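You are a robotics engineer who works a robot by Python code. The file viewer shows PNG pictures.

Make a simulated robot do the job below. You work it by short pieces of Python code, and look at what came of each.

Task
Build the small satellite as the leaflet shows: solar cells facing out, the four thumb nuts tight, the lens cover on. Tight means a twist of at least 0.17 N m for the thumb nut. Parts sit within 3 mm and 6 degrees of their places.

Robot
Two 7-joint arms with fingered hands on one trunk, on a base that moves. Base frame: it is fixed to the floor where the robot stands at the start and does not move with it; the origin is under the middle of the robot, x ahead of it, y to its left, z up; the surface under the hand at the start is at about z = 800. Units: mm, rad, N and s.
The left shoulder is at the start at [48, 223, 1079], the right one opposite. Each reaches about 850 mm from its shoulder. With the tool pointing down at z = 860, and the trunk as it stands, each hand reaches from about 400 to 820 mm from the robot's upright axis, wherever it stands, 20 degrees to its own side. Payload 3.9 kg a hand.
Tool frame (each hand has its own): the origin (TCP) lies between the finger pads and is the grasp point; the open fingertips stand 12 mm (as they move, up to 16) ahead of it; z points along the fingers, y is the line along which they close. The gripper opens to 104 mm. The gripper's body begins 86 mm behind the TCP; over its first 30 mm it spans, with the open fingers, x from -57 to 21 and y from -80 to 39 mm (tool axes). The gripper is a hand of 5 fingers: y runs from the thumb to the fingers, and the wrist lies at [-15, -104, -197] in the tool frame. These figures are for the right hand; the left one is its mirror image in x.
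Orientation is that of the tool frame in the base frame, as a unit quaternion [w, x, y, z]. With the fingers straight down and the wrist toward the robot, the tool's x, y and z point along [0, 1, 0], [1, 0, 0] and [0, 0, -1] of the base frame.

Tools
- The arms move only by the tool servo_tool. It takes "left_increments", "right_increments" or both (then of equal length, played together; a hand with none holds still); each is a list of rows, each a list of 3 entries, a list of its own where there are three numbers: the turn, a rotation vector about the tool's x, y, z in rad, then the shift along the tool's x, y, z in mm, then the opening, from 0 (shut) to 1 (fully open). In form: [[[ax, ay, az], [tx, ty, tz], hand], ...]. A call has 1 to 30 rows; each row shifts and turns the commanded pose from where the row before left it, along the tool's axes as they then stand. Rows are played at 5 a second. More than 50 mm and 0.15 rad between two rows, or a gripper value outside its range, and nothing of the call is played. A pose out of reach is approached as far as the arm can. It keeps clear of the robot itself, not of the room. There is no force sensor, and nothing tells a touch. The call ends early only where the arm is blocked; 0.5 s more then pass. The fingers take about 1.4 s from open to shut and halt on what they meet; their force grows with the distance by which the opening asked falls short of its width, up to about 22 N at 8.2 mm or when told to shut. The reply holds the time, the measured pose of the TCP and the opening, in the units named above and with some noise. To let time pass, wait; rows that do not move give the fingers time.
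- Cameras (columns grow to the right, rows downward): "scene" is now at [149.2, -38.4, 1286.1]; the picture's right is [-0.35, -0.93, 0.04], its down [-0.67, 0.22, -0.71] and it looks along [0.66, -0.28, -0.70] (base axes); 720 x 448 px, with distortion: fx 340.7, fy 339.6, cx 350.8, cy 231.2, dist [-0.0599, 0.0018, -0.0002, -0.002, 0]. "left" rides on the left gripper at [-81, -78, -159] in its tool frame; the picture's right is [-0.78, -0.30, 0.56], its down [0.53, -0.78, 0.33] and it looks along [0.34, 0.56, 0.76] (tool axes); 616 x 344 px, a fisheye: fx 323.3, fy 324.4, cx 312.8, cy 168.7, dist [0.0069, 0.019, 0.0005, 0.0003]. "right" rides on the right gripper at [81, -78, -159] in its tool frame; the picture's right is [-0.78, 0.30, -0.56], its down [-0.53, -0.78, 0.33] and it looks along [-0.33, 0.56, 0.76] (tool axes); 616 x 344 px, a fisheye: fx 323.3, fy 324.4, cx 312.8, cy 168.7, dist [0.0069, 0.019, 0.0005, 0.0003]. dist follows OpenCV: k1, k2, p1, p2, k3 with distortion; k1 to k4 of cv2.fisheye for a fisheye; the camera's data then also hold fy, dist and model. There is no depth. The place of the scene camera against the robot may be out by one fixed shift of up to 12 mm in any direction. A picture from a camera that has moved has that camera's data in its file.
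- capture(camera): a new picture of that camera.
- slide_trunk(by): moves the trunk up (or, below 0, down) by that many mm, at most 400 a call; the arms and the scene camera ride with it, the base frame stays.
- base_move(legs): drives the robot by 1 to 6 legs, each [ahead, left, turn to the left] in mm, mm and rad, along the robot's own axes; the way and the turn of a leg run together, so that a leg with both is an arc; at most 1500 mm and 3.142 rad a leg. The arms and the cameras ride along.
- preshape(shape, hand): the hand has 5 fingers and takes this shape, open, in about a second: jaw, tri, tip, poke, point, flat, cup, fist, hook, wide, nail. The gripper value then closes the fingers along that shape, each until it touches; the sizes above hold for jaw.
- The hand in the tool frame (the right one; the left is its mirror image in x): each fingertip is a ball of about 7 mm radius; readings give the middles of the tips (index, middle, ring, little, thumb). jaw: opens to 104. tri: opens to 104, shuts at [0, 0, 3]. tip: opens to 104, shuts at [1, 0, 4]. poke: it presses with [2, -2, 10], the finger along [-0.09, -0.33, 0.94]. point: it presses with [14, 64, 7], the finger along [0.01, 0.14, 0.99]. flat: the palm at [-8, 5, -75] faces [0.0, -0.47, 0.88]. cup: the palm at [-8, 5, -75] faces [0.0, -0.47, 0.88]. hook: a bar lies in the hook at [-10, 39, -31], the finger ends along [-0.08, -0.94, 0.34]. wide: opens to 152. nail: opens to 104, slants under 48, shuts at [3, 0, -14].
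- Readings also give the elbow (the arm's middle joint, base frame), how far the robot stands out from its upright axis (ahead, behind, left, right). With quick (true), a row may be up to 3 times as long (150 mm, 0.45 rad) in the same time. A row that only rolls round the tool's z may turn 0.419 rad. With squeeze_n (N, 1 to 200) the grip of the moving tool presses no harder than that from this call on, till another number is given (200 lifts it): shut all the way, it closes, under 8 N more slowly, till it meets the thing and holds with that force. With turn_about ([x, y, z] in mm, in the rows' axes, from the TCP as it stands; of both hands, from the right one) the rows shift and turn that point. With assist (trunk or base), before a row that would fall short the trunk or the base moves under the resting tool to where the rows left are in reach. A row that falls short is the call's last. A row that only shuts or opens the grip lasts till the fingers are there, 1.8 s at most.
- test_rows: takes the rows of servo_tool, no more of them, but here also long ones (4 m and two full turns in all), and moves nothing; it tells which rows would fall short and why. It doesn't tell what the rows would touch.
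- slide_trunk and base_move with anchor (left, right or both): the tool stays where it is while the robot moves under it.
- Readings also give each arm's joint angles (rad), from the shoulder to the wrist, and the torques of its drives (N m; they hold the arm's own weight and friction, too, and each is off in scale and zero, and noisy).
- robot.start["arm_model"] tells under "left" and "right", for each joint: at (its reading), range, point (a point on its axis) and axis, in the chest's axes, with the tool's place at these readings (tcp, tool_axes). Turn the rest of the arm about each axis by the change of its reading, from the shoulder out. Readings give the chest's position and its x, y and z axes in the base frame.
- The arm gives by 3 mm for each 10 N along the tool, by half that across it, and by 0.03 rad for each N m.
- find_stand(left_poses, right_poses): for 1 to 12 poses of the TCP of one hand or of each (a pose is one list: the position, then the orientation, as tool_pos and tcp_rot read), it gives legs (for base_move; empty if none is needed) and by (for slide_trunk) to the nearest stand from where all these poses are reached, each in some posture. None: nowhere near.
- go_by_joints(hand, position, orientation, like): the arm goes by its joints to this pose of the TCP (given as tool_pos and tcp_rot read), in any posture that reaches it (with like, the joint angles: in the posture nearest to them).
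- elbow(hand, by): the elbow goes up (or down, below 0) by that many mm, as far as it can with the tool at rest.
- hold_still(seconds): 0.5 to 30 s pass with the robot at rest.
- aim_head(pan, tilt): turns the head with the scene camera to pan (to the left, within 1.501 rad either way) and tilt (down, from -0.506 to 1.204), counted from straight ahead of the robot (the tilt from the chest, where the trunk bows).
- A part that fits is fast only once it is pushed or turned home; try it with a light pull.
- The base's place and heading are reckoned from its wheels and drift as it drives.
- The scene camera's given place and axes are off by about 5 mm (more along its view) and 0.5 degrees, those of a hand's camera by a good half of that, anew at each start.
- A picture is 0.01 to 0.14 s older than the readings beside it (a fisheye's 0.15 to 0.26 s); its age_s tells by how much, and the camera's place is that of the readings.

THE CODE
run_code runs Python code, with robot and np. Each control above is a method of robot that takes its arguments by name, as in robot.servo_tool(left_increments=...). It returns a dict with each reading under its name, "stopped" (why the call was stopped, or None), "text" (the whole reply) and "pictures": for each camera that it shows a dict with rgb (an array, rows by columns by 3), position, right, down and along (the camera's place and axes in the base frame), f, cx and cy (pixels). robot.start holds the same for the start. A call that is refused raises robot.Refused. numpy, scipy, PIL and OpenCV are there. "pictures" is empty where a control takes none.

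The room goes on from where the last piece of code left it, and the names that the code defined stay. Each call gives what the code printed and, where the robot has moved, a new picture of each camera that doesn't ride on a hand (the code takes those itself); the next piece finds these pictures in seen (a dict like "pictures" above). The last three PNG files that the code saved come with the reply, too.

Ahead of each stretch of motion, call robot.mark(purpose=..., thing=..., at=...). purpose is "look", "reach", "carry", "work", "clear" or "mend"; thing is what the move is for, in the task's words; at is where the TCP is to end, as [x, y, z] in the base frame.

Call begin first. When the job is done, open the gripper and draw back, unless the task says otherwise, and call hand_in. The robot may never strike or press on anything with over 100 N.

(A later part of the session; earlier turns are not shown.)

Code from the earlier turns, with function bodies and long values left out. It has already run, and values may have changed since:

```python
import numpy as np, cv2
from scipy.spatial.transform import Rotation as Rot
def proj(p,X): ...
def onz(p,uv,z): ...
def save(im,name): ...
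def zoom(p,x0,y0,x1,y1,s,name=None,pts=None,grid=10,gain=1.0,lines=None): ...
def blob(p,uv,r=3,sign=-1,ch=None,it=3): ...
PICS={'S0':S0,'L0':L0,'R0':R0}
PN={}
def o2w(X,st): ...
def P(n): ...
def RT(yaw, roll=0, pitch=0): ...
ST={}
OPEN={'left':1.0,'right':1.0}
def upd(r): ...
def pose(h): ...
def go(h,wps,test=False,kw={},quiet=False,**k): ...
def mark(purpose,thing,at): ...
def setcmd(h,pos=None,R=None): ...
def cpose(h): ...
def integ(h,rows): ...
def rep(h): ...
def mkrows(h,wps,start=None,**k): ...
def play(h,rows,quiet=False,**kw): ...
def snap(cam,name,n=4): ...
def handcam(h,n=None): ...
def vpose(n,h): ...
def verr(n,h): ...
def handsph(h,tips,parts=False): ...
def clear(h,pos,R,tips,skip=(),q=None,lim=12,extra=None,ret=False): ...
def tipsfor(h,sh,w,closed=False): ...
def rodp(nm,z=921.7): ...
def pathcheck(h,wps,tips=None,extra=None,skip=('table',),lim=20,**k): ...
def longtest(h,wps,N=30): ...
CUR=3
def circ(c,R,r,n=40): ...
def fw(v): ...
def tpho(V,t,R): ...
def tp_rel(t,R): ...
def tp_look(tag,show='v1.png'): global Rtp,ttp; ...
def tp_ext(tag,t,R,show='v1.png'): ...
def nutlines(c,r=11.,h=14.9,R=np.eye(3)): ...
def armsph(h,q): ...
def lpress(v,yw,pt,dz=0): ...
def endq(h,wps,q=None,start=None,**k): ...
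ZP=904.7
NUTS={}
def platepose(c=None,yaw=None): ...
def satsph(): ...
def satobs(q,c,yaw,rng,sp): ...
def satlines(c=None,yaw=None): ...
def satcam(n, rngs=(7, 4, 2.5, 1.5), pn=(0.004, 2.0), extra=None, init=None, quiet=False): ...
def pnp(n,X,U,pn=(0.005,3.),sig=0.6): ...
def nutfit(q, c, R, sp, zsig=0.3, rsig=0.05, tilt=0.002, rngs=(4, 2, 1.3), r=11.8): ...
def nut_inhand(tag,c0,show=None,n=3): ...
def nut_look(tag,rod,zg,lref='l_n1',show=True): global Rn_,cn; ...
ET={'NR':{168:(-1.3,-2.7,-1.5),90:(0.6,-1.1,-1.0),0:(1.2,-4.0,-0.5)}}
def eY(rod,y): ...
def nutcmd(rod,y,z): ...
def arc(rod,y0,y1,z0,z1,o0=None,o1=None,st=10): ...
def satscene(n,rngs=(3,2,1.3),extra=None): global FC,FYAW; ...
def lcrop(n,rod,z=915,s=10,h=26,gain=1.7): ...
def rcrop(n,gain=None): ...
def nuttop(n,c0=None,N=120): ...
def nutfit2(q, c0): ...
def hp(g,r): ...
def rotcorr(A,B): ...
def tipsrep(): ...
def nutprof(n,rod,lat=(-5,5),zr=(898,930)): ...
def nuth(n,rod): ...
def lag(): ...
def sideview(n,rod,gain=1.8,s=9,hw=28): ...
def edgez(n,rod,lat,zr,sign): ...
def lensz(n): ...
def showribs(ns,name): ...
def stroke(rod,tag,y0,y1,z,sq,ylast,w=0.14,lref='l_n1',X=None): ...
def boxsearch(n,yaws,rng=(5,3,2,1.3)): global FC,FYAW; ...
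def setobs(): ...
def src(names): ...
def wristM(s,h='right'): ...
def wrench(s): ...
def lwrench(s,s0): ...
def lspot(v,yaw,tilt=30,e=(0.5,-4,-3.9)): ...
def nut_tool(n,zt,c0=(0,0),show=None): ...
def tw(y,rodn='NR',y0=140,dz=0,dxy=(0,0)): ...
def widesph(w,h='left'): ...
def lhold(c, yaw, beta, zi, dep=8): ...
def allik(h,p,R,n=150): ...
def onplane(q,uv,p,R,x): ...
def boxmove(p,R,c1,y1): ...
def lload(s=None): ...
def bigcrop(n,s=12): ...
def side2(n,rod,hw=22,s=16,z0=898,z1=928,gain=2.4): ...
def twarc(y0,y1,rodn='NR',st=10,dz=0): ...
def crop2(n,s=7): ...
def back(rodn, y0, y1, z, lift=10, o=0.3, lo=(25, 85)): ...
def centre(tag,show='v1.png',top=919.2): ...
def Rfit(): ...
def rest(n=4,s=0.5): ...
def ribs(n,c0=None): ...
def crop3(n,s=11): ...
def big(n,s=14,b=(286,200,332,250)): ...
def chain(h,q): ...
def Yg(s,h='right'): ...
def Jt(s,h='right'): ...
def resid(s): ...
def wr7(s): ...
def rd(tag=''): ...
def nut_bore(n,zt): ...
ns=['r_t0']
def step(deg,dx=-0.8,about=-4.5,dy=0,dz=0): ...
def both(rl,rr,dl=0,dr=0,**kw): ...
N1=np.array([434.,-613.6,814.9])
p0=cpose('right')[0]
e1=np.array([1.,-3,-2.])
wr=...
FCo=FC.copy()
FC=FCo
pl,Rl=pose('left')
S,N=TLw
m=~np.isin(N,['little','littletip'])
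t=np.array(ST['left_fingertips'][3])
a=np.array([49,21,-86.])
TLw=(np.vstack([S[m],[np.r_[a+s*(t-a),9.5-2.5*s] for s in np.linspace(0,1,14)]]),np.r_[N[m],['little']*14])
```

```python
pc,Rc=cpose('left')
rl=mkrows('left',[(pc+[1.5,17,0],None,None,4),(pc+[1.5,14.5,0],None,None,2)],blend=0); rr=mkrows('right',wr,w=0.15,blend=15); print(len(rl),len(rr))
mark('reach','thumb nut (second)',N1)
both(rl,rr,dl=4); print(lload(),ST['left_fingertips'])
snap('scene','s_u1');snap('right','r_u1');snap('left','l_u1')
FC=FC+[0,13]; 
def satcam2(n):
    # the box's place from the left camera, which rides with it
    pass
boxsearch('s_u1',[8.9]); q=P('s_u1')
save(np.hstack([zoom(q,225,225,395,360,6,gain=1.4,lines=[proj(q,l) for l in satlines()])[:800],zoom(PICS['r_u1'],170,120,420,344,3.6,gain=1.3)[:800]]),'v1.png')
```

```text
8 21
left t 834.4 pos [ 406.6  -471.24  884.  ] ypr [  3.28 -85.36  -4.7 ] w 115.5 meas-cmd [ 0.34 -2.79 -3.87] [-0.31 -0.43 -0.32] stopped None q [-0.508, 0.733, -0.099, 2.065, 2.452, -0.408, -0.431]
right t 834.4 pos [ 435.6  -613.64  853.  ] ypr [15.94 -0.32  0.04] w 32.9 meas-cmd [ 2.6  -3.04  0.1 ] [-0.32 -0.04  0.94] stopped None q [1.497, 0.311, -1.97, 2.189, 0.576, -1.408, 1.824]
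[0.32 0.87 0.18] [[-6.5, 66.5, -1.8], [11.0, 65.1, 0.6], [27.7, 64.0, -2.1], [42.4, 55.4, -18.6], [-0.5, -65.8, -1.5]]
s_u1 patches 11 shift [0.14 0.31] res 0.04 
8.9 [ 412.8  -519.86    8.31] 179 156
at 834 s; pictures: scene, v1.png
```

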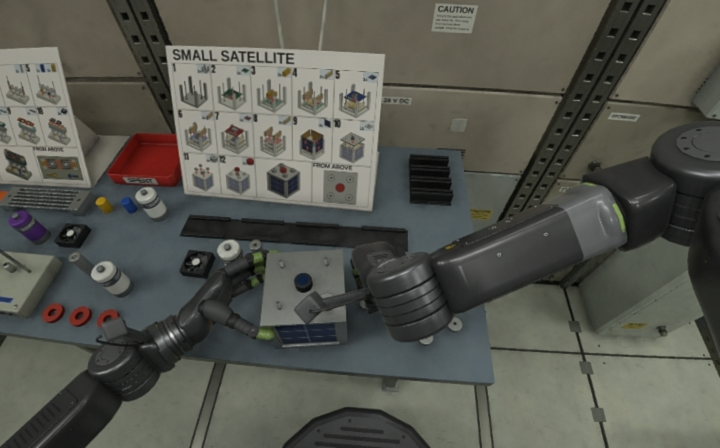

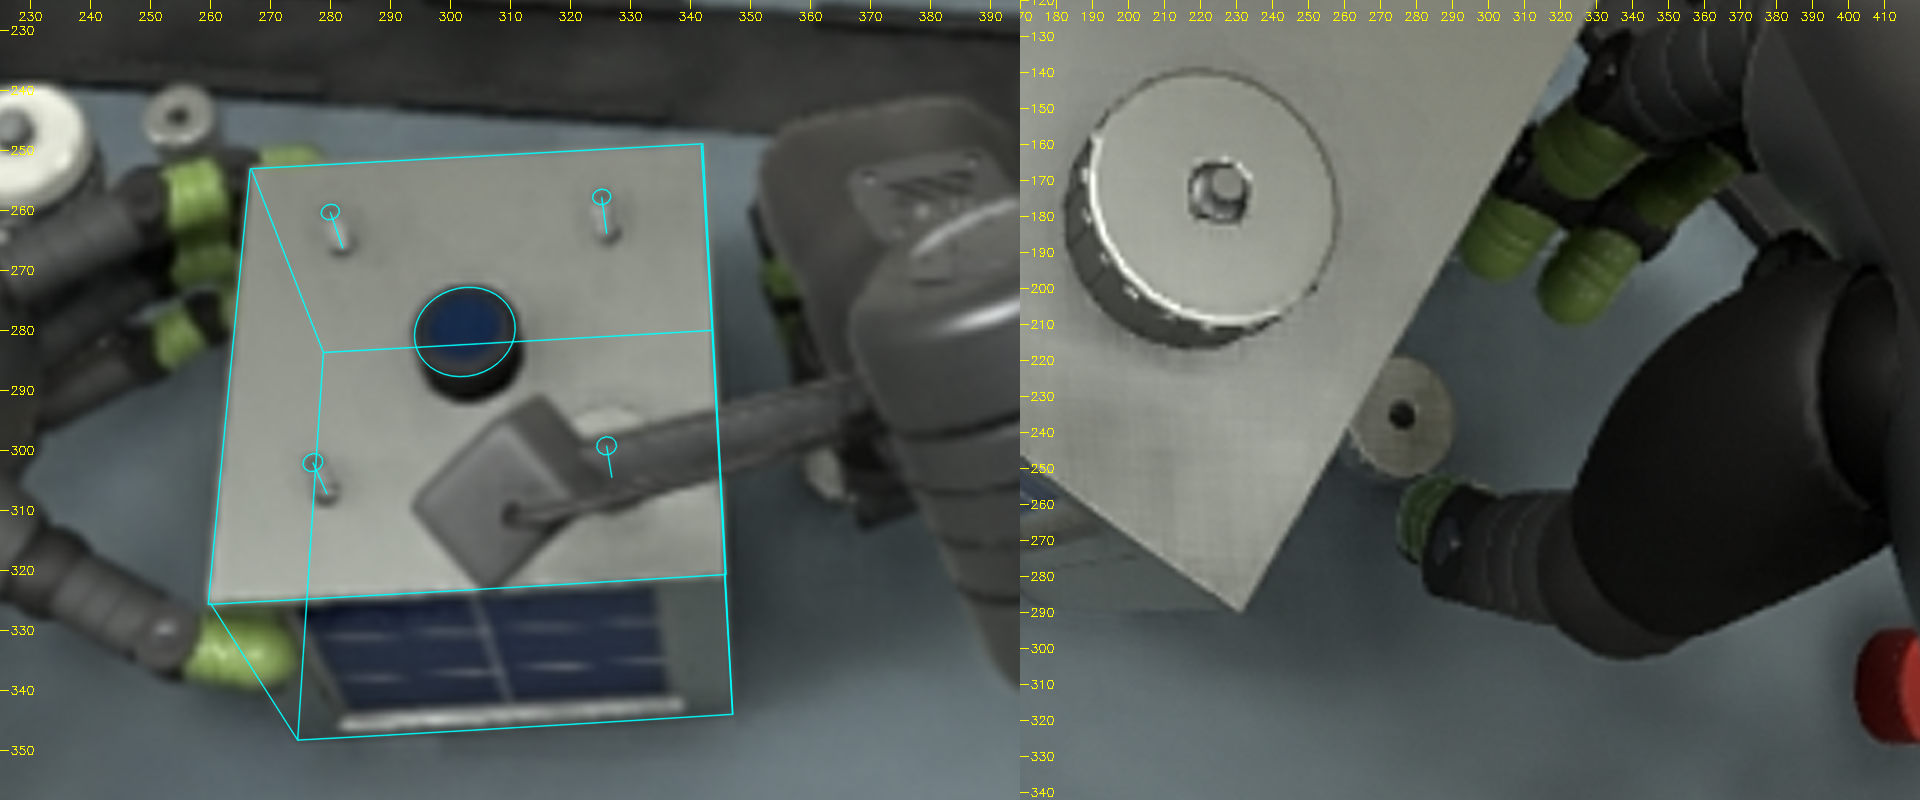

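```python
setobs(); satcam('r_u1',rngs=(10,6,4,2.5,1.5),pn=(0.003,1.5),init=[0,0,0,0,0,-2]); e=verr('r_u1','right'); qr=P('r_u1'); pv,Rv=vpose('r_u1','right')
hb=blob(qr,(276.3,235.3),6,-1); X=onz(qr,hb,814.9); print(hb,X,'tool',Rv.T@(X-pv))
save(zoom(qr,130,40,420,344,3.4,gain=1.3,lines=[proj(qr,l) for l in satlines()+nutlines(X,11.7,10)+nutlines(rodp('NR',919.2),11.7,10)]),'v1.png')
for k in['r_n0','r_n1','r_n2']: print(k,o2w(np.array(PICS[k]['state']['right_tool_pos']),CUR))
```

```text
r_u1 n 133 good 125 pn [ 0.11 -0.53  3.31 -0.05 -1.19 -2.78]
vision [ 437.16 -614.9   850.09] [16.02 -0.32  0.05] vis-cmd [ 4.16 -4.3  -2.81] [-0.32 -0.03  1.02]
[276.23 235.73] [ 434.15 -613.81  814.9 ] tool [ 2.08 -2.56 35.18]
r_n0 [ 382.11 -669.04  850.5 ]
r_n1 [ 383.91 -670.34  814.7 ]
r_n2 [ 384.41 -669.14  813.7 ]
at 834 s; pictures: v1.png
```

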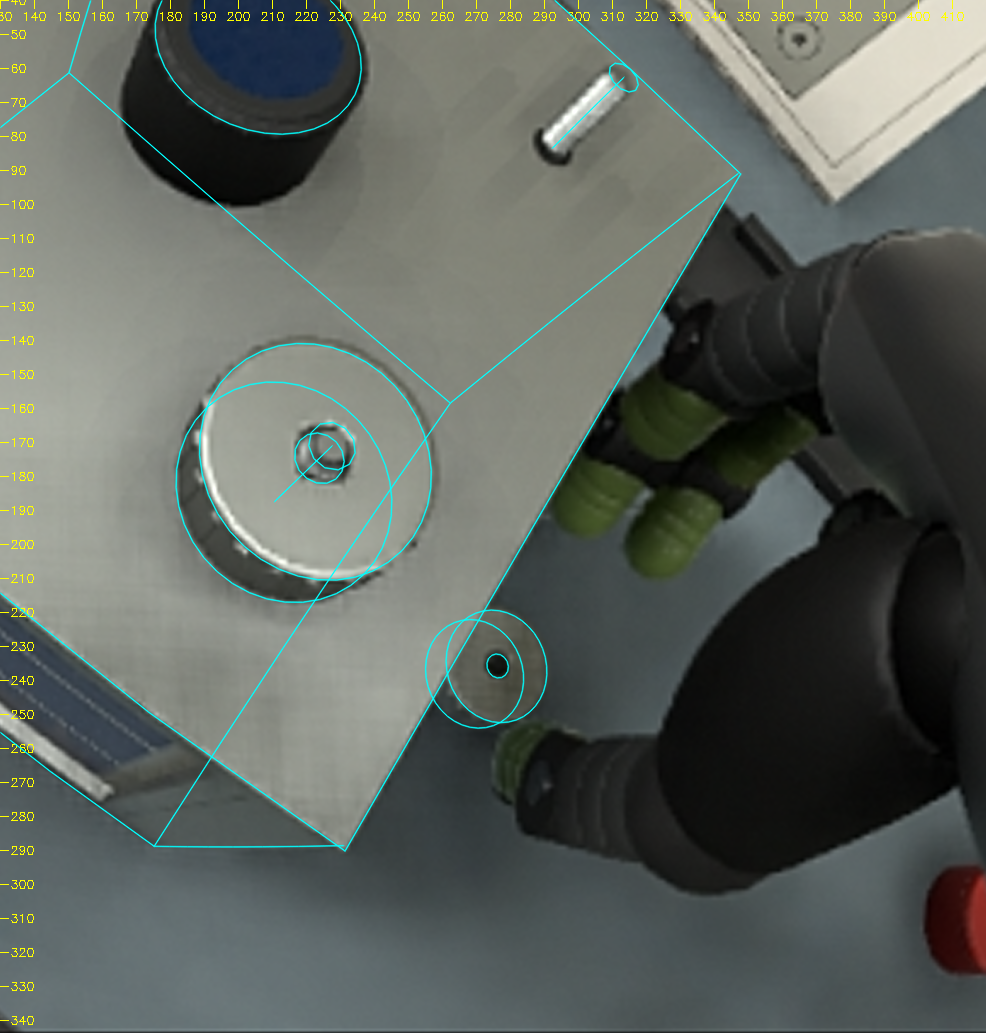

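```python
X1=X.copy()
for yw in(15,22,28): print(yw,clear('right',X1+[0,0,-1.3],RT(yw),tipsfor('right','tri',34),lim=25,skip=('n1','table')))
R=RT(23); tgt=X1+[0,0,-1.3]-RT(24)@[-0.5,-0.8,0]-np.array([2.5,-4.0,-2.6])
go('right',[(tgt+[0,0,16],R,0.34,12),(tgt,R,0.33,6)],blend=6); rd()
snap('right','r_u2',3); satcam('r_u2',rngs=(6,4,2.5,1.5),pn=(0.003,1.5),init=PN['r_u1']); verr('r_u2','right'); qr=P('r_u2'); pv,Rv=vpose('r_u2','right'); print('tool',Rv.T@(X1-pv))
save(zoom(qr,220,150,400,310,5,gain=1.8,lines=[proj(qr,l) for l in nutlines(X1,12,10)]),'v1.png')
```

```text
15 [(11.5, 'sat', 'index')]
22 [(7.5, 'sat', 'index')]
28 [(3.8, 'sat', 'index')]
right t 836.8 pos [ 432.6  -610.64  814.6 ] ypr [23.93 -0.25 -0.03] w 32.6 meas-cmd [ 0.43 -1.62 -1.6 ] [-0.22 -0.13  0.93] stopped None q [1.443, 0.332, -2.053, 2.135, 0.449, -1.257, 1.738]
 t 836.8 yaw 23/23.9 Mz -0.000 F [ 0.3  0.2 -0.2] w 32.6 [ 9.  24.   4.6] [-9.1 24.   4. ] [  0.2 -26.3   3.8] z 814.6 m-c [ 0.4 -1.6 -1.6] L [0.82 0.51 0.28] [ 407.2 -469.8  885.3]
r_u2 n 89 good 62 pn [25.9  42.27 -9.3   3.2  -1.21  5.16]
vision [ 429.48 -610.55  815.47] [23.33  2.24  1.6 ] vis-cmd [-2.69 -1.52 -0.73] [1.43 2.35 0.36]
tool [-4.86  3.    0.3 ]
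at 837 s; pictures: scene, v1.png
```

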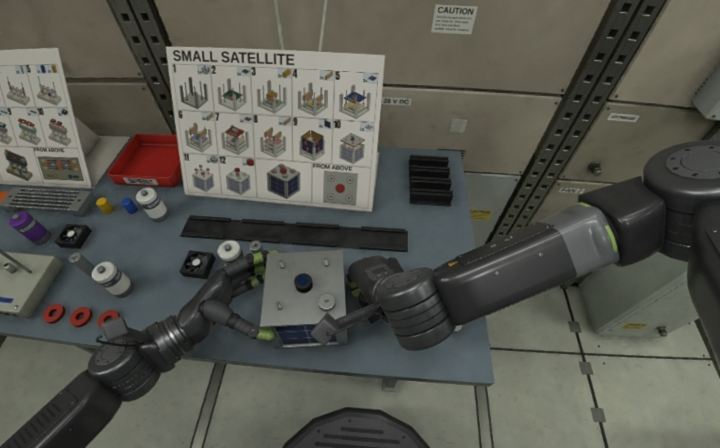

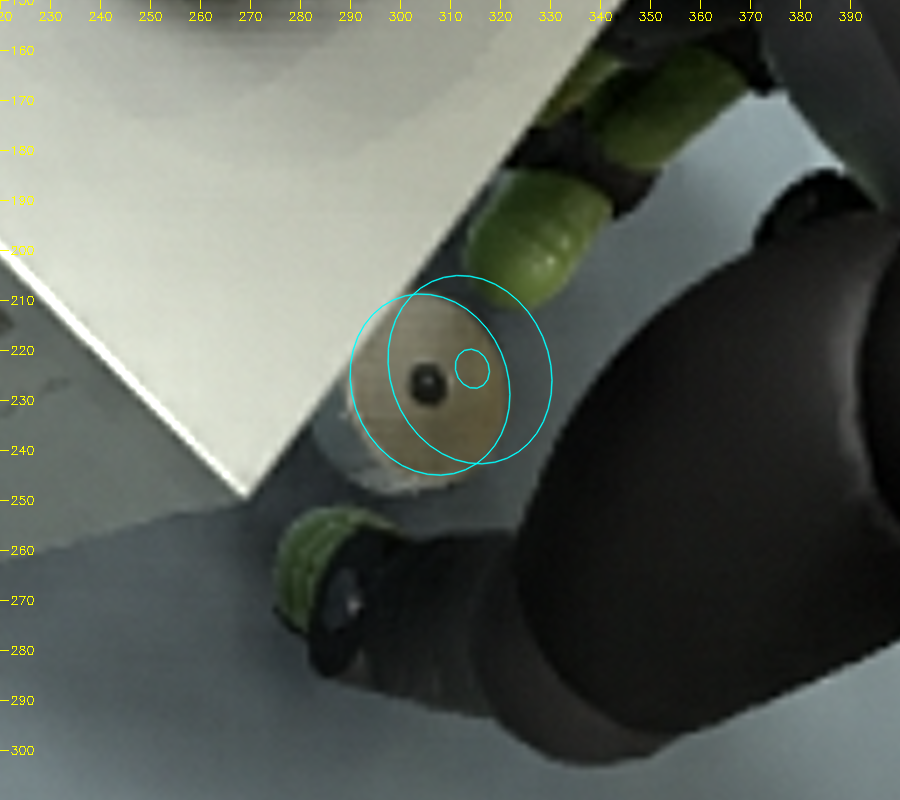

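```python
play('right',[[[0,0,0],[0,-0.4,1.0],0.26]],quiet=True)
play('right',[[[0,0,0],[0,0,0],0.05]],quiet=True,squeeze_n=5); rd('closed'); print(Rfit())
if Rfit()[1]>16.3:
    ET['FR']={168:(-1.9,-3.0,-3.8),140:(-1.0,-3.2,-3.7),90:(0,-3.5,-3.6),12:(1.5,-4.3,-3.5)}
    CN=np.r_[Rfit()[0],0]; p0=cpose('right')[0]; pf=nutcmd('FR',170,940)
    wps=[(p0+[0,-6,45],RT(22),None,20),(p0+[3,-12,122],RT(55),None,30),(pf+[0,-8,8],RT(150),None,25),(pf,RT(170),None,8)]
    setobs(); pathcheck('right',wps,lim=15,w=0.15,blend=15,skip=('table','n1')); longtest('right',wps)
```

```text
closed t 838.6 yaw 23/23.8 Mz 0.020 F [ 0.  -0.1 -0.6] w 15.0 [ 9.4 14.6  3.9] [-9.3 15.9  4.8] [  0.7 -16.8   3.4] z 814.1 m-c [ 0.6 -1.8 -1.1] L [0.83 0.55 0.29] [ 407.2 -469.8  885.3]
(array([-1. ,  0.6]), 17.4)
22 rows; margin 0.24 err 0.0 end elbow [ 441. -824. 1176.] q [ 1.6   0.   -1.69  1.23  2.24 -1.57 -1.77] {'sat': (4.0, 'index', [432.0, -610.0, 821.0]), 'rodFR': (14.9, 'indextip', [454.0, -547.0, 944.0])}
every row is in reach
right fingertips at the last pose, as now bent (base frame): [[439.0, -553.0, 938.0], [440.0, -535.0, 938.0], [466.0, -522.0, 1003.0], [467.0, -512.0, 1009.0], [472.0, -549.0, 940.0]]
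at 839 s; pictures: scene
```

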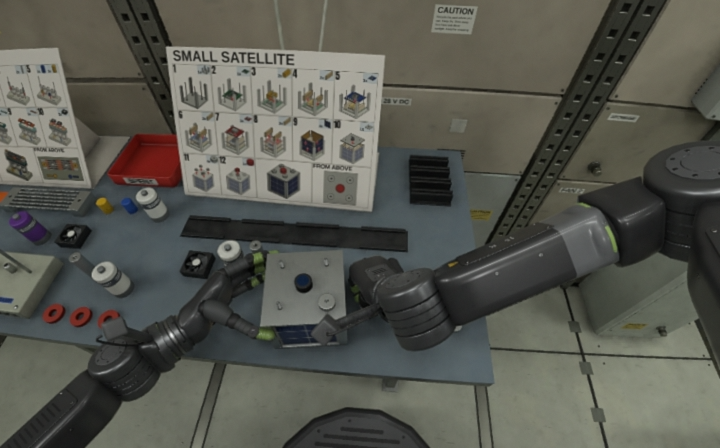

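```python
mark('carry','thumb nut (second), onto the far-right rod',nutcmd('FR',175,922))
pf=nutcmd('FR',175,940.5); wps=[(p0+[0,-6,45],RT(22),None,20),(p0+[3,-12,130],RT(55),None,30),(pf+[0,-8,8],RT(155),None,25),(pf,RT(175),None,8)]
go('right',wps,w=0.145,blend=15); rd()
def look2(tag,rodn,linit,show='v1.png'):
    snap('right','r_'+tag,3); snap('left','l_'+tag,3); snap('scene','s_'+tag,3); satscene('s_'+tag)
    pv,Rv=cpose('right'); hold=np.array([np.r_[pv+[0,-3,-9],15]])
    satcam('r_'+tag,rngs=(4,2.5,1.5),extra=hold,pn=(0.003,1.5)); verr('r_'+tag,'right'); satcam('l_'+tag,rngs=(6,4,2.5,1.5),pn=(0.008,3),init=linit,extra=hold)
    c=nut_tool('r_'+tag,0,c0=CN[:2]); qr,ql=P('r_'+tag),P('l_'+tag); ur=proj(handcam('right'),c); pv,Rv=vpose('r_'+tag,'right')
    X=onz(qr,ur,pv[2]); print('nut tool (z=0)',c,'nut-rod',(X-rodp(rodn))[:2],'z',X[2],'per mm up',(onz(qr,ur,pv[2]+1)-X)[:2])
    u=proj(ql,rodp(rodn,925)); b=(u[0]-34,u[1]-34,u[0]+34,u[1]+34)
    i1=side2('l_'+tag,rodn,hw=24,s=13,z0=900,z1=948); i2=zoom(ql,*b,9.2,gain=2,grid=5,lines=[proj(ql,l) for l in nutlines(X,12,9.5)+[circ(X-[0,0,14.2],np.eye(3),6),np.array([rodp(rodn,ZP),rodp(rodn)])]])
    i3=zoom(qr,260,175,360,275,6.24,gain=1.3,lines=[proj(qr,l) for l in nutlines(X,12,9.5)+satlines()])
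    save(np.hstack([cv2.resize(i,(624,624)) for i in(i1,i2,i3)]),show); return qr,ql,ur,X
qr,ql,ur,X=look2('u3','FR',PN['l_q5'])
```

```text
right t 844.3 pos [ 455.8  -549.34  945.  ] ypr [175.63   0.32   0.01] w 14.7 meas-cmd [ 2.03 -2.71  0.7 ] [-0.32  0.01  0.63] stopped None q [1.597, -0.028, -1.702, 1.199, 2.229, -1.632, -1.857]
 t 844.3 yaw 175/175.6 Mz 0.019 F [ 0.3  0.1 -0.9] w 14.7 [ 9.4 14.6  3.9] [-9.3 15.9  4.8] [  0.2 -15.7   3.6] z 945.0 m-c [ 2.  -2.7  0.7] L [0.11 0.67 0.14] [ 406.4 -469.8  884.3]
s_u3 patches 8 shift [0.49 0.66] res 0.09 
box [ 412.46 -519.93    8.26] moved [-0.34 -0.08 -0.05] n 165 good 142
r_u3 n 110 good 106 pn [ 2.28  9.01 -0.3  -0.96  1.73 -5.46]
vision [ 452.66 -549.41  940.16] [175.6    0.3   -0.45] vis-cmd [-1.11 -2.78 -4.14] [-0.26  0.47  0.6 ]
l_u3 n 148 good 129 pn [-4.08 -0.51  4.08  0.96 -3.95 -2.49]
nut tool (z=0) [-1.2 -0.6  0. ] nut-rod [2.36 0.43] z 940.1573135637477 per mm up [ 0.47 -0.54]
at 844 s; pictures: scene, v1.png
```

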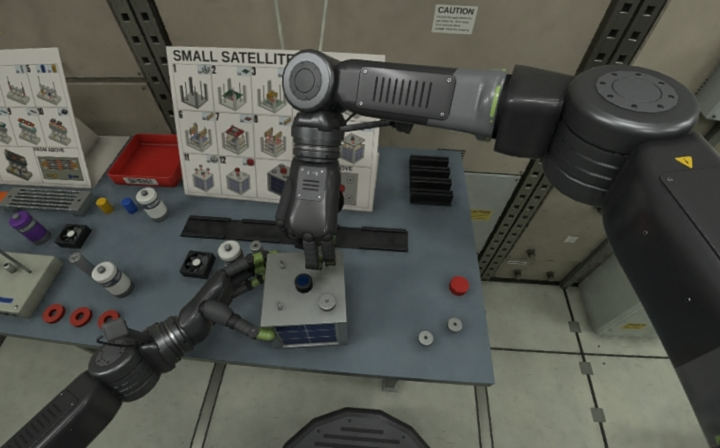

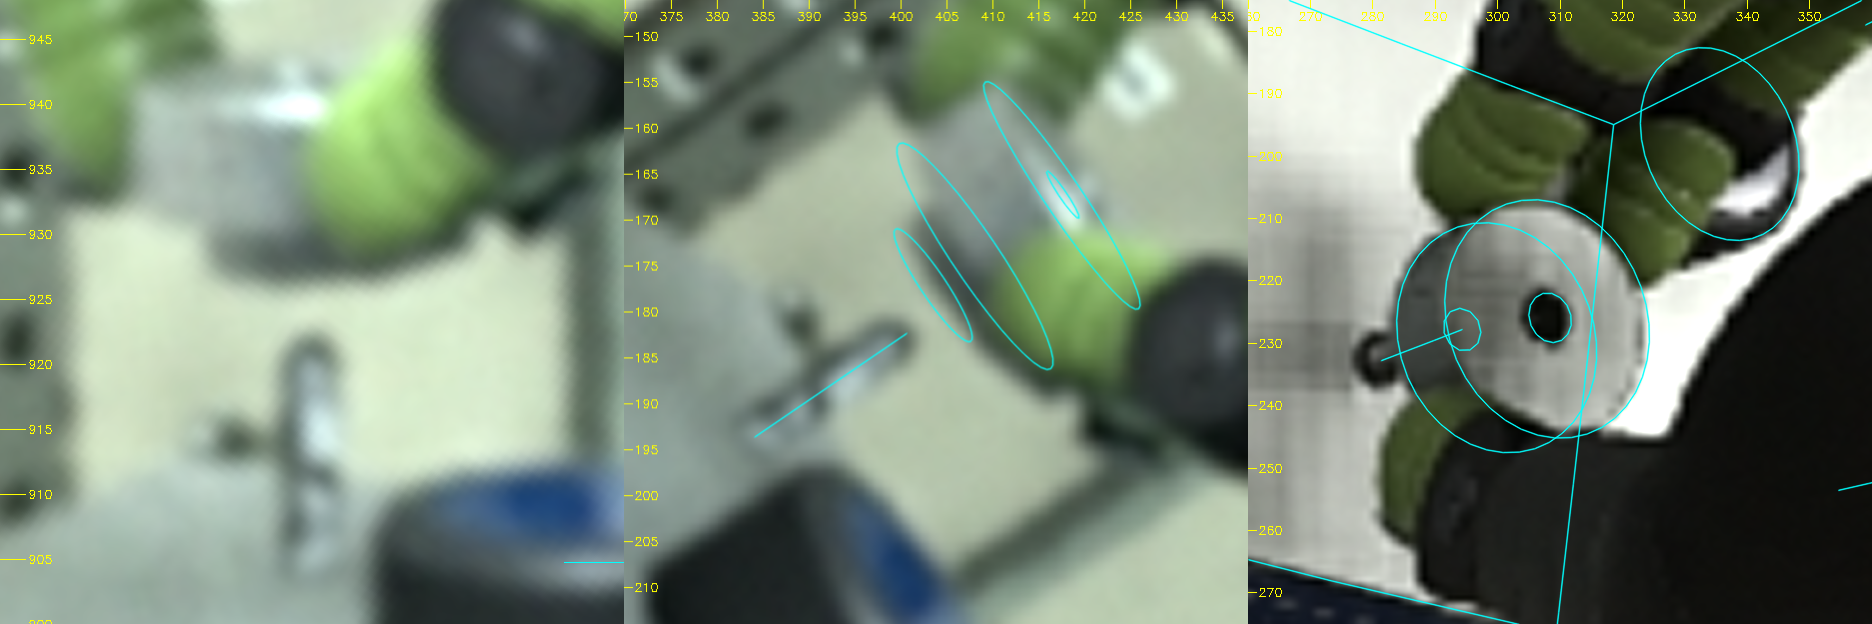

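```python
p0=cpose('right')[0]
go('right',[(p0+[-3.2,0.2,-3.0],None,None,3)],quiet=True); rd()
qr,ql,ur,X=look2('u4','FR',PN['l_u3'])
```

```text
t 845.0 yaw 175/175.6 Mz 0.053 F [-0.1  0.1  0.1] w 15.4 [ 9.4 14.6  3.9] [-9.6 15.2  3.4] [  1.4 -17.    3.3] z 941.2 m-c [ 1.4 -3.5 -0.1] L [0.11 0.5  0.11] [ 406.4 -469.8  884.3]
s_u4 patches 8 shift [0.5  0.66] res 0.09 
box [ 412.4  -519.93    8.28] moved [-0.06  0.    0.02] n 165 good 146
r_u4 n 113 good 111 pn [ 0.81  6.73 -1.3   0.07  1.1  -2.45]
vision [ 450.19 -549.69  939.34] [175.61   0.31  -0.3 ] vis-cmd [-0.38 -3.26 -1.96] [-0.28  0.32  0.61]
l_u4 n 148 good 124 pn [-5.73 -0.02  3.79  1.   -3.81 -2.64]
nut tool (z=0) [-1.2 -0.6  0. ] nut-rod [-0.06  0.13] z 939.338632771238 per mm up [ 0.46 -0.54]
at 845 s; pictures: scene, v1.png
```

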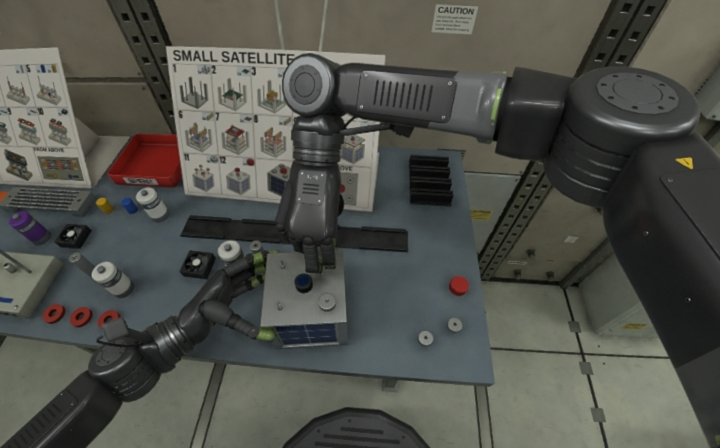

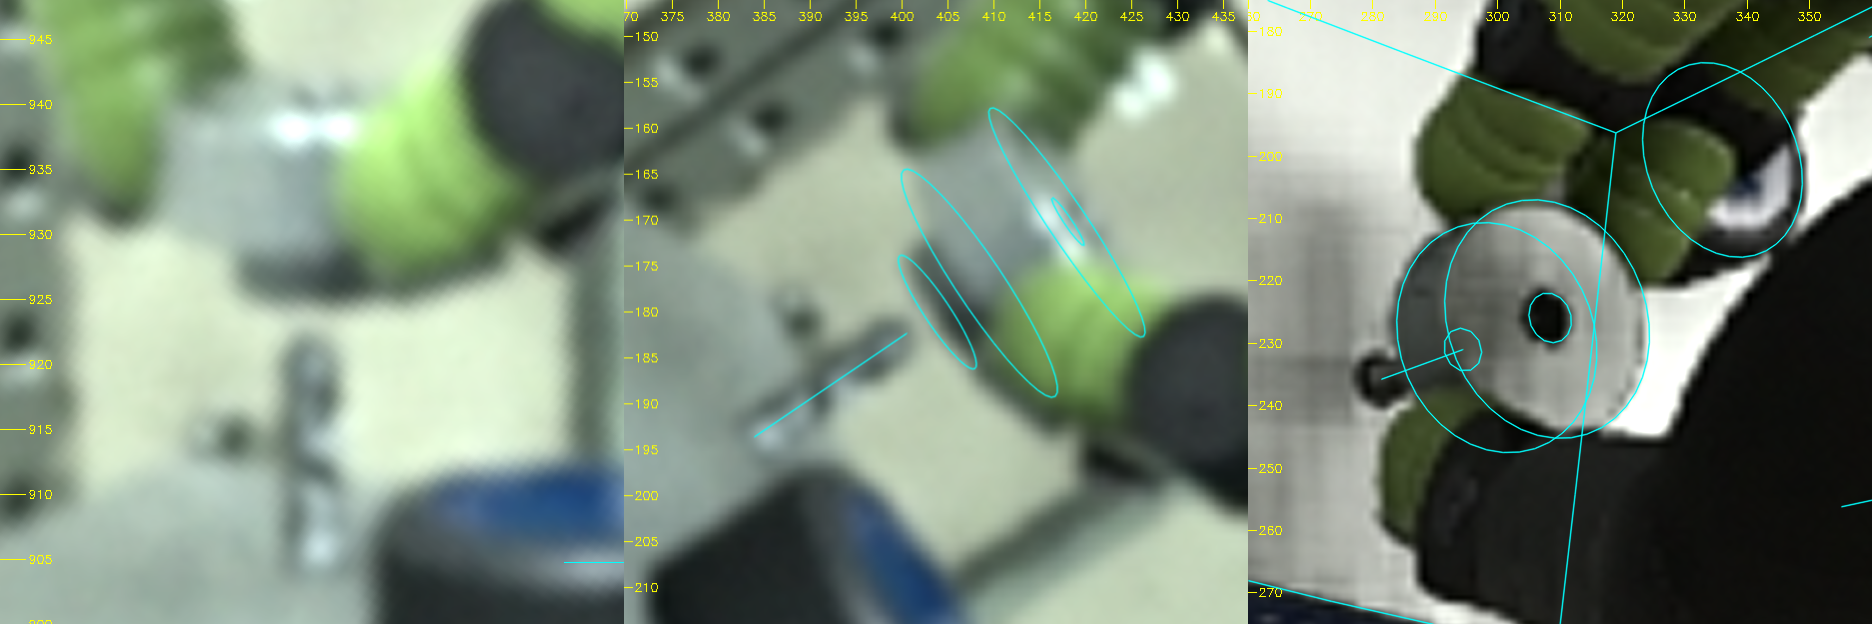

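```python
p0=cpose('right')[0]
go('right',[(p0+[0,0,-8],None,None,2.5)],quiet=True); rd()
if wr7(ST)[2]<2.5:
    go('right',[(p0+[0,0,-19.5],None,None,3.5)],quiet=True); rd()
qr,ql,ur,X=look2('u5','FR',PN['l_u3'])
```

```text
t 846.3 yaw 175/175.6 Mz 0.053 F [0.6 1.6 1.1] w 15.4 [ 8.8 13.2  3.1] [-8.9 14.8  3.2] [  1.4 -17.    3.3] z 933.7 m-c [ 0.2 -3.5  0.4] L [0.11 0.61 0.11] [ 406.4 -469.8  884.3]
 t 847.6 yaw 175/175.6 Mz 0.057 F [-0.   1.9  4.1] w 15.6 [ 8.8 13.2  3.1] [-8.9 14.8  3.2] [ -0.3 -17.8   2.9] z 923.3 m-c [ 0.2 -2.5  1.5] L [0.03 0.38 0.09] [ 406.3 -469.7  884.4]
s_u5 patches 8 shift [0.55 0.68] res 0.13 
box [ 412.18 -519.84    8.34] moved [-0.22  0.09  0.05] n 161 good 141
r_u5 n 96 good 90 pn [ 0.97  7.12  0.24 -0.75  0.44 -3.36]
vision [ 448.8  -548.26  920.95] [175.64   0.3   -0.38] vis-cmd [-1.77 -1.83 -0.85] [-0.27  0.41  0.63]
l_u5 n 135 good 119 pn [-2.75  0.72  7.43  0.23 -4.06 -2.01]
nut tool (z=0) [-1.7 -1.2  0. ] nut-rod [-0.61  1.88] z 920.9531514117701 per mm up [ 0.46 -0.54]
at 848 s; pictures: scene, v1.png
```

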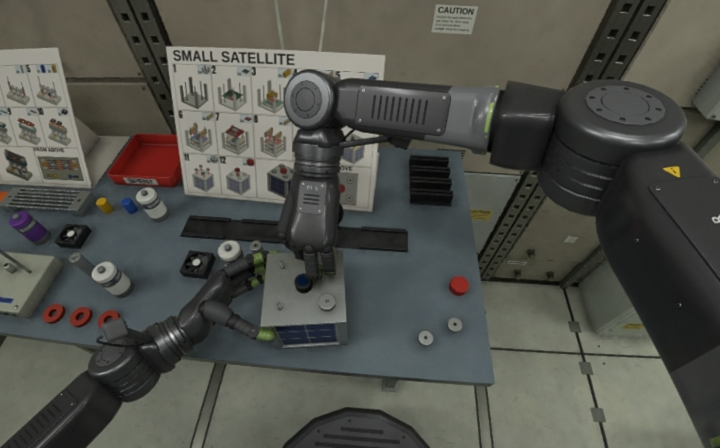

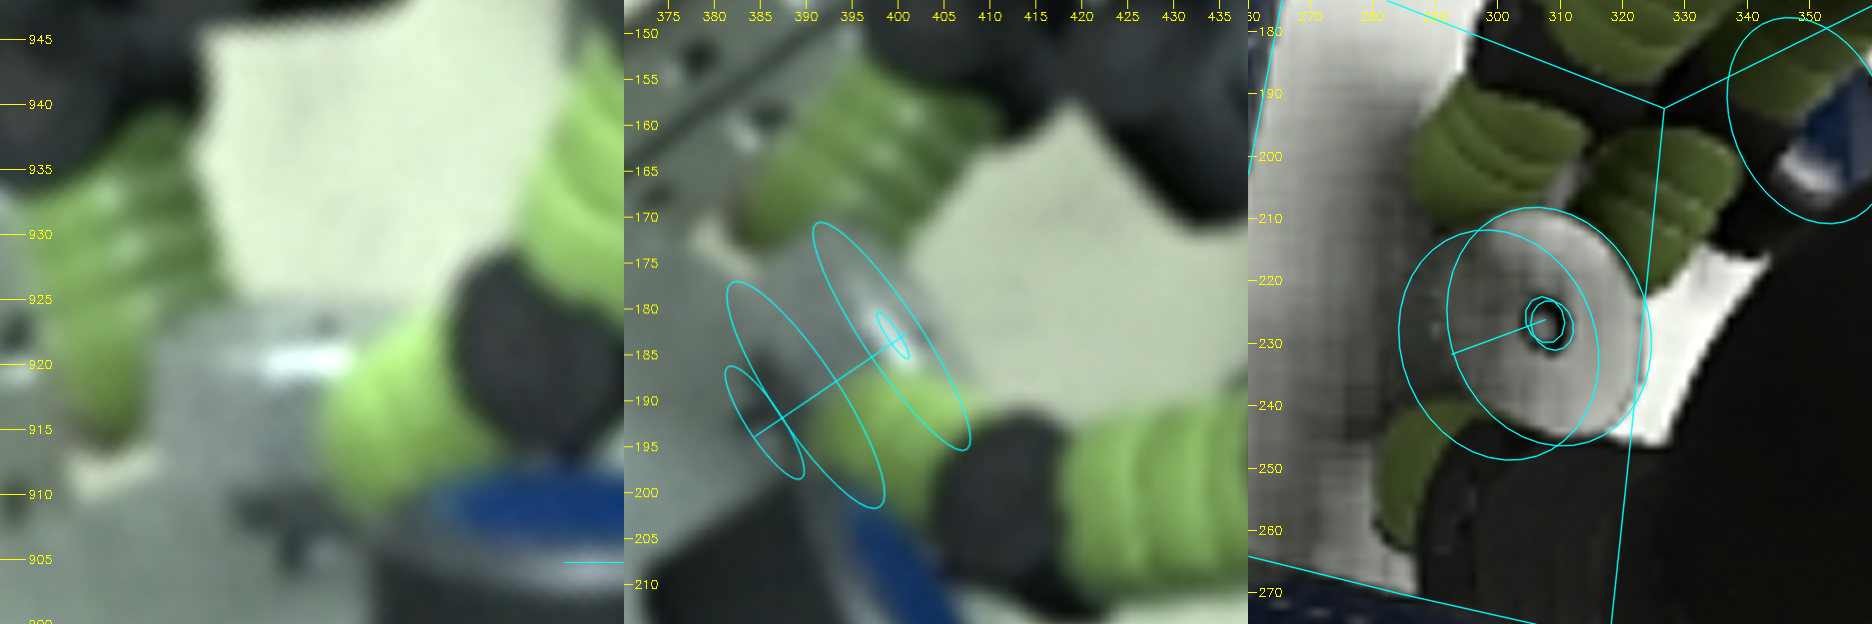

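```python
ET['FR']={180:(-1.3,-3.0,-3.0),140:(-0.7,-3.2,-3.2),90:(0.2,-3.5,-3.3),10:(1.3,-4.0,-3.3),-20:(1.4,-4.0,-3.3)}
CN=np.array([-1.0,-0.6,0]); print(cpose('right')[0],nutcmd('FR',175,919))
mark('work','thumb nut (far right), screwed down',nutcmd('FR',-5,919))
wps=arc('FR',175,-5,919,919.2); setobs(); pathcheck('right',wps,lim=10,w=0.1,blend=0,skip=('table','rodFR'))
rows=mkrows('right',wps,w=0.2,blend=0); print(len(rows),robot.test_rows(right_increments=rows)['text'][:60])
play('right',rows,quiet=True,quick=True); rd(); print(Rfit(),ST['right_joint angles'])
snap('right','r_v1',2); snap('left','l_v1',3); satcam('l_v1',rngs=(4,2.5,1.5),pn=(0.008,3),init=PN['l_u3'])
save(np.hstack([crop2('r_v1')[:480],side2('l_v1','FR',hw=30)]),'v1.png')
```

```text
[ 450.57 -546.43  921.8 ] [ 451.29 -546.47  922.02]
34 rows; margin 0.39 err 0.0 end elbow [ 439. -818. 1217.] q [ 1.73 -0.01 -1.87  1.98  1.01 -1.58  2.15] {'lens': (4.7, 'middletip', [451.0, -546.0, 922.0]), 'sat': (7.0, 'middletip', [451.0, -546.0, 922.0])}
18 every row is in reach
right fingertips at the last pose, as 
 t 851.5 yaw -5/-3.8 Mz 0.047 F [-1.  -2.1 -0.3] w 15.0 [ 9.  14.2  3.9] [-8.3 15.5  3.6] [  1.1 -15.8   2.1] z 923.4 m-c [-0.8 -2.2  0.9] L [0.06 0.62 0.14] [ 406.1 -469.5  884.3]
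(array([-0.7,  0.7]), 16.6) [1.684, 0.007, -1.838, 1.986, 0.963, -1.618, 2.114]
l_v1 n 131 good 113 pn [-1.55  0.23  8.09  0.6  -4.4  -1.99]
at 852 s; pictures: scene, v1.png
```

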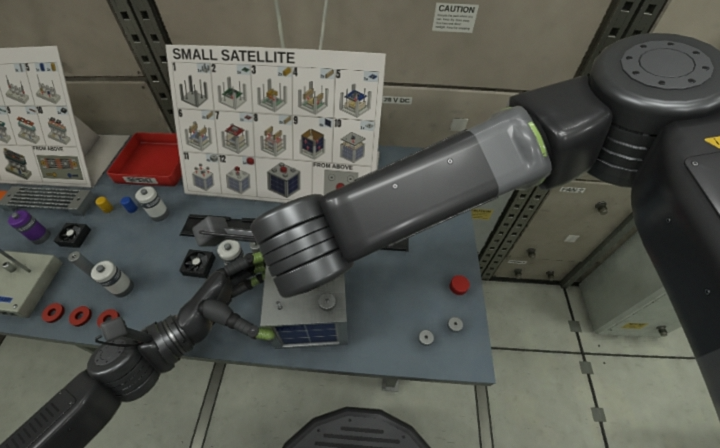

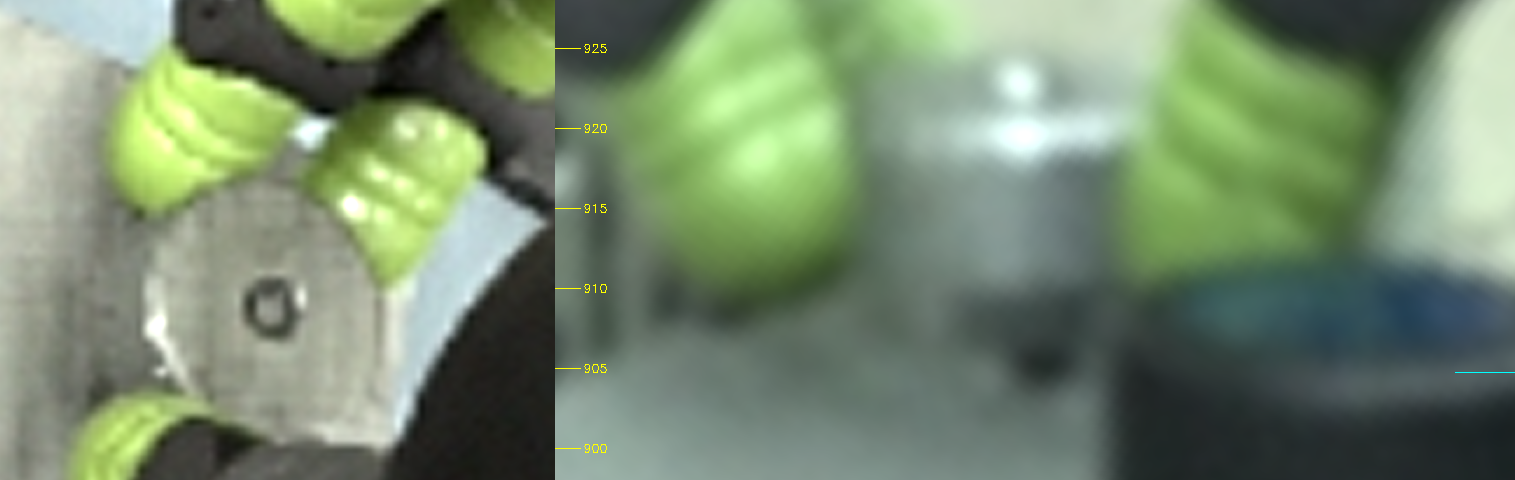

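```python
HT={}
def height(n,rodn):
    # the nut's lower rim against the darker hub, in the left camera
    q=P(n); v=q['position']-rodp(rodn,912); k=12*v[2]/np.hypot(*v[:2])
    Z,G=nutprof(n,rodn,(-4,4)); g=cv2.GaussianBlur(G.mean(1)[:,None].astype(np.float32),(0,0),3)[:,0]; d=np.gradient(g); m=(Z>908.3-k)&(Z<914.5-k); w=np.clip(d*m-0.5*(d*m).max(),0,None)
    return round(float((w*Z).sum()/w.sum()+k),2)
def ret(rodn,y0,y1,z,lift=9,o=0.31,w=0.3,cn=None):
    ys=np.linspace(y0,y1,int(np.ceil(abs(y1-y0)/10))+1)[1:]
    wps=[(nutcmd(rodn,y,z+lift*np.interp(y,[y0,y0+25,y1-14,y1],[0,1,1,0])),RT(y),o) for y in ys]
    o0=OPEN['right']; OPEN['right']=o; rows=mkrows('right',wps,w=w,blend=0); OPEN['right']=o0
    return [[[0,0,0],[0,0,0],o]]+rows
def cycle(rodn,tag,yl,y0,y1,z=918.3,sq=7,oc=0.12,w=0.22,lift=9):
    play('right',ret(rodn,yl,y0,z,lift)+[[[0,0,0],[0,0,0],0.31],[[0,0,0],[0,0,0],oc]],quiet=True,quick=True,squeeze_n=sq); rd(tag+' grip'); r0=Rfit()
    if ST['stopped'] or r0[1]<15.8 or abs(r0[0][0]-CN[0])>4: print('odd grip',r0); return False
    play('right',mkrows('right',arc(rodn,y0,y1,z,z),w=w,blend=0),quiet=True,quick=True); rd(tag+' end'); r1=Rfit()
    snap('right','r_'+tag,1); snap('left','l_'+tag,3); satcam('l_'+tag,rngs=(4,2.5,1.5),pn=(0.008,3),init=LPN,quiet=True); HT[tag]=height('l_'+tag,rodn); print('   ',r0,r1,'head bottom',HT[tag])
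    return not(ST['stopped'] or ST['right_fingertips'][4][0]<-3 or r1[1]<15.3)
LPN=PN['l_v1']; print('v1',height('l_v1','FR'),'NR seated',height('l_v1','NR'))
rows=ret('FR',-5,185,918.3); print(len(rows),robot.test_rows(right_increments=rows)['text'][:40])
print(endq('right',arc('FR',-5,185,918,918)+arc('FR',185,-18,918,918),w=0.1,blend=0)[1:])
tags=[]; yl=-5
for i in(2,3):
    ok=cycle('FR','v%d'%i,yl,185,-18); yl=-18; tags.append('v%d'%i)
    if not ok: break
save(np.vstack([np.hstack([crop2('r_'+t)[:480],side2('l_'+t,'FR',hw=30)]) for t in tags if 'l_'+t in PICS]),'v1.png')
```

```text
v1 913.05 NR seated 909.7
14 every row is in reach
right fingertips a
(np.float64(0.2681571298174463), np.float64(5.046354347247388e-13))
v2 grip t 857.0 yaw -175/-174.2 Mz 0.054 F [-0.7  0.2 -0.2] w 17.5 [ 9.3 13.1  3.7] [-8.3 15.5  3.6] [ -0.2 -17.    2.5] z 921.0 m-c [ 0.8 -2.5 -0.3] L [0.08 0.52 0.12] [ 406.1 -469.4  884.4]
v2 end t 861.1 yaw -18/-17.5 Mz 0.047 F [-4.5 -0.4 -0.4] w 15.9 [ 9.2 13.7  4.1] [-8.3 15.5  3.6] [ -1.2 -16.1   3.2] z 921.6 m-c [ 1.3 -1.4  0. ] L [0.04 0.68 0.11] [ 406.2 -469.5  884.3]
    (array([-1.5, -0.1]), 17.0) (array([-1. ,  0.5]), 16.6) head bottom 912.58
v3 grip t 866.6 yaw -175/-174.2 Mz -0.010 F [ 0.5  1.  -0. ] w 18.4 [ 8.5 13.8  3.1] [-8.2 15.5  3.6] [  0.4 -16.6   3.4] z 920.2 m-c [ 0.7 -2.  -1.1] L [-0.05  0.45  0.07] [ 406.3 -469.4  884.5]
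v3 end t 870.7 yaw -18/-17.0 Mz -0.037 F [-2.   0.8  1.6] w 13.9 [ 8.3 14.2  3.6] [-8.2 15.5  3.6] [ -4.2 -16.7   3.2] z 921.5 m-c [ 1.5 -1.6 -0.1] L [0.17 0.31 0.16] [ 406.  -469.3  884.4]
    (array([-1.3,  0.1]), 16.8) (array([-1.1,  0. ]), 17.0) head bottom 912.44
at 871 s; pictures: scene, v1.png
```

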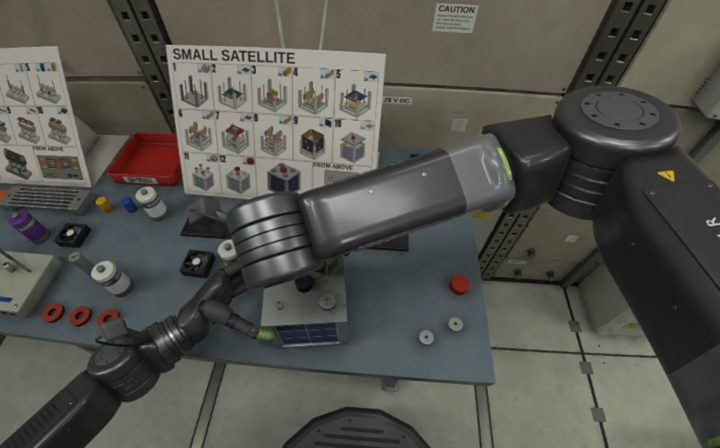

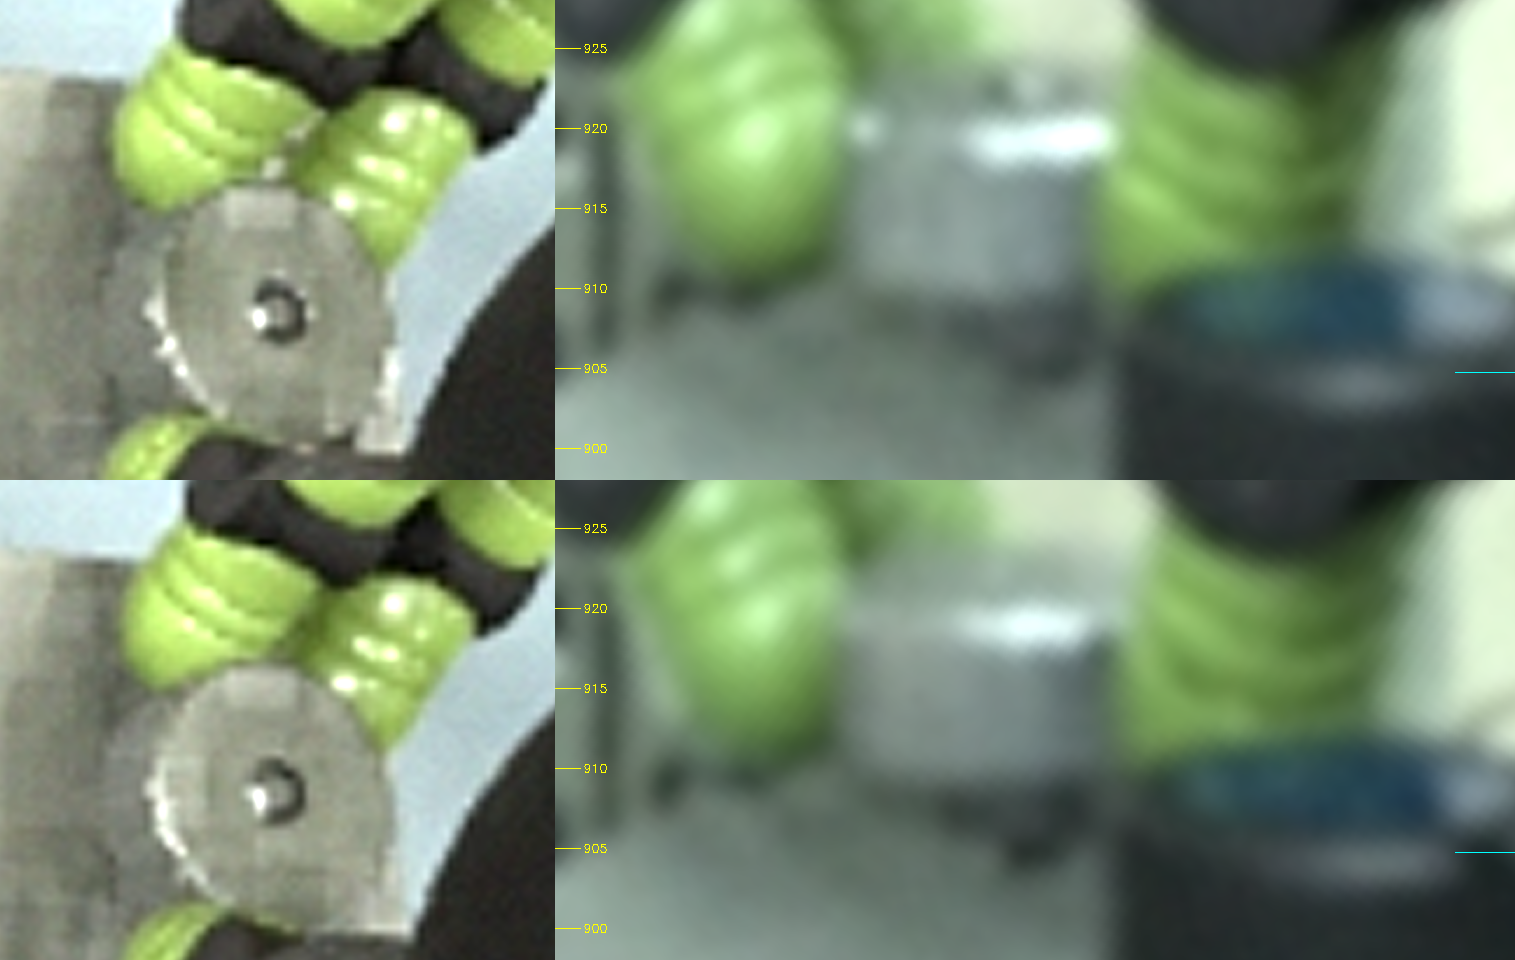

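```python
ET['FR']={180:(-1.3,-3.0,-3.0),140:(-0.7,-3.2,-3.2),90:(0.2,-3.6,-3.3),10:(1.5,-4.8,-3.3),-20:(1.7,-5.4,-3.3)}
def hilite(n,rodn):
    q=P(n); v=q['position']-rodp(rodn,921); k=11.6*v[2]/np.hypot(*v[:2]); Z,G=nutprof(n,rodn,(-4,4)); g=G.mean(1); m=(Z>917.5-k)&(Z<923.5-k); g=np.where(m,g,0); w=np.clip(g-(0.6*g.max()+0.4*np.median(g[m])),0,None); return round(float((w*Z).sum()/w.sum()+k),2)
print([hilite('l_v%d'%i,'FR') for i in(1,2,3)],hilite('l_v3','NR'))
tags=[]
for i in(4,5,6):
    ok=cycle('FR','v%d'%i,yl,185,-18,z=918.0,w=0.24); tags.append('v%d'%i)
    if 'l_v%d'%i not in PICS: break
    print('   top',hilite('l_v%d'%i,'FR'))
    if ST['stopped'] or ST['right_fingertips'][4][0]<-6 or Rfit()[1]<15: break
save(np.vstack([np.hstack([crop2('r_'+t)[:480],side2('l_'+t,'FR',hw=30)]) for t in tags if 'l_'+t in PICS]),'v1.png')
```

```text
[922.22, 921.79, 921.51] 919.38
v4 grip t 876.1 yaw -175/-174.2 Mz 0.003 F [-0.3  0.5 -0.7] w 18.7 [ 7.8 15.2  3.9] [-9.6 16.4  3.5] [ -0.3 -16.9   2.9] z 919.1 m-c [ 0.6 -2.1 -1.9] L [-0.04  0.18  0.05] [ 407.5 -467.9  885.5]
v4 end t 879.9 yaw -18/-17.0 Mz 0.038 F [ 1.  -1.3  0.2] w 15.8 [ 9.6 14.1  3.9] [-9.4 15.6  3.8] [ -2.2 -15.7   2.4] z 920.3 m-c [ 1.2 -3.  -1. ] L [-0.05  0.14  0.05] [ 407.2 -467.8  885.6]
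    (array([-1.9,  0.6]), 17.6) (array([-1. ,  1.1]), 16.8) head bottom 912.03
   top 921.18
v5 grip t 885.3 yaw -175/-174.2 Mz 0.013 F [-0.4  0.3 -0. ] w 15.5 [ 8.  14.4  4.4] [-9.4 15.6  3.8] [ -0.2 -17.1   3.3] z 920.1 m-c [ 1.5 -1.5 -0.9] L [0.01 0.32 0.09] [ 407.3 -467.8  885.6]
v5 end t 889.2 yaw -18/-17.2 Mz 0.038 F [-0.  -2.6  0.2] w 14.7 [ 9.2 12.2  3.9] [-8.1 15.9  4.1] [ -2.8 -15.7   1.9] z 920.5 m-c [ 1.5 -1.3 -0.8] L [-0.06  0.27  0.06] [ 407.5 -467.8  885.4]
    (array([-1.7,  0.1]), 17.3) (array([-2.3,  0.6]), 16.3) head bottom 911.36
   top 920.6
v6 grip t 894.8 yaw -175/-174.2 Mz 0.031 F [0.1 0.5 0.3] w 20.9 [ 8.7 14.2  3.9] [-8.5 15.   3.3] [  0.3 -18.    1.7] z 920.4 m-c [-0.4 -0.5 -0.6] L [0.02 0.47 0.04] [ 407.1 -467.9  885.5]
v6 end t 898.7 yaw -18/-17.1 Mz 0.089 F [ 0.8 -2.9 -1.3] w 15.9 [ 8.7 13.9  4.2] [-8.8 15.6  5.2] [ -3.2 -15.5   2.6] z 922.0 m-c [ 1.6 -2.1  0.7] L [0.12 0.2  0.06] [ 407.1 -467.8  885.5]
    (array([-0.6, -0.6]), 17.5) (array([-1.4,  0.9]), 16.5) head bottom 910.91
   top 920.29
at 899 s; pictures: scene, v1.png
```

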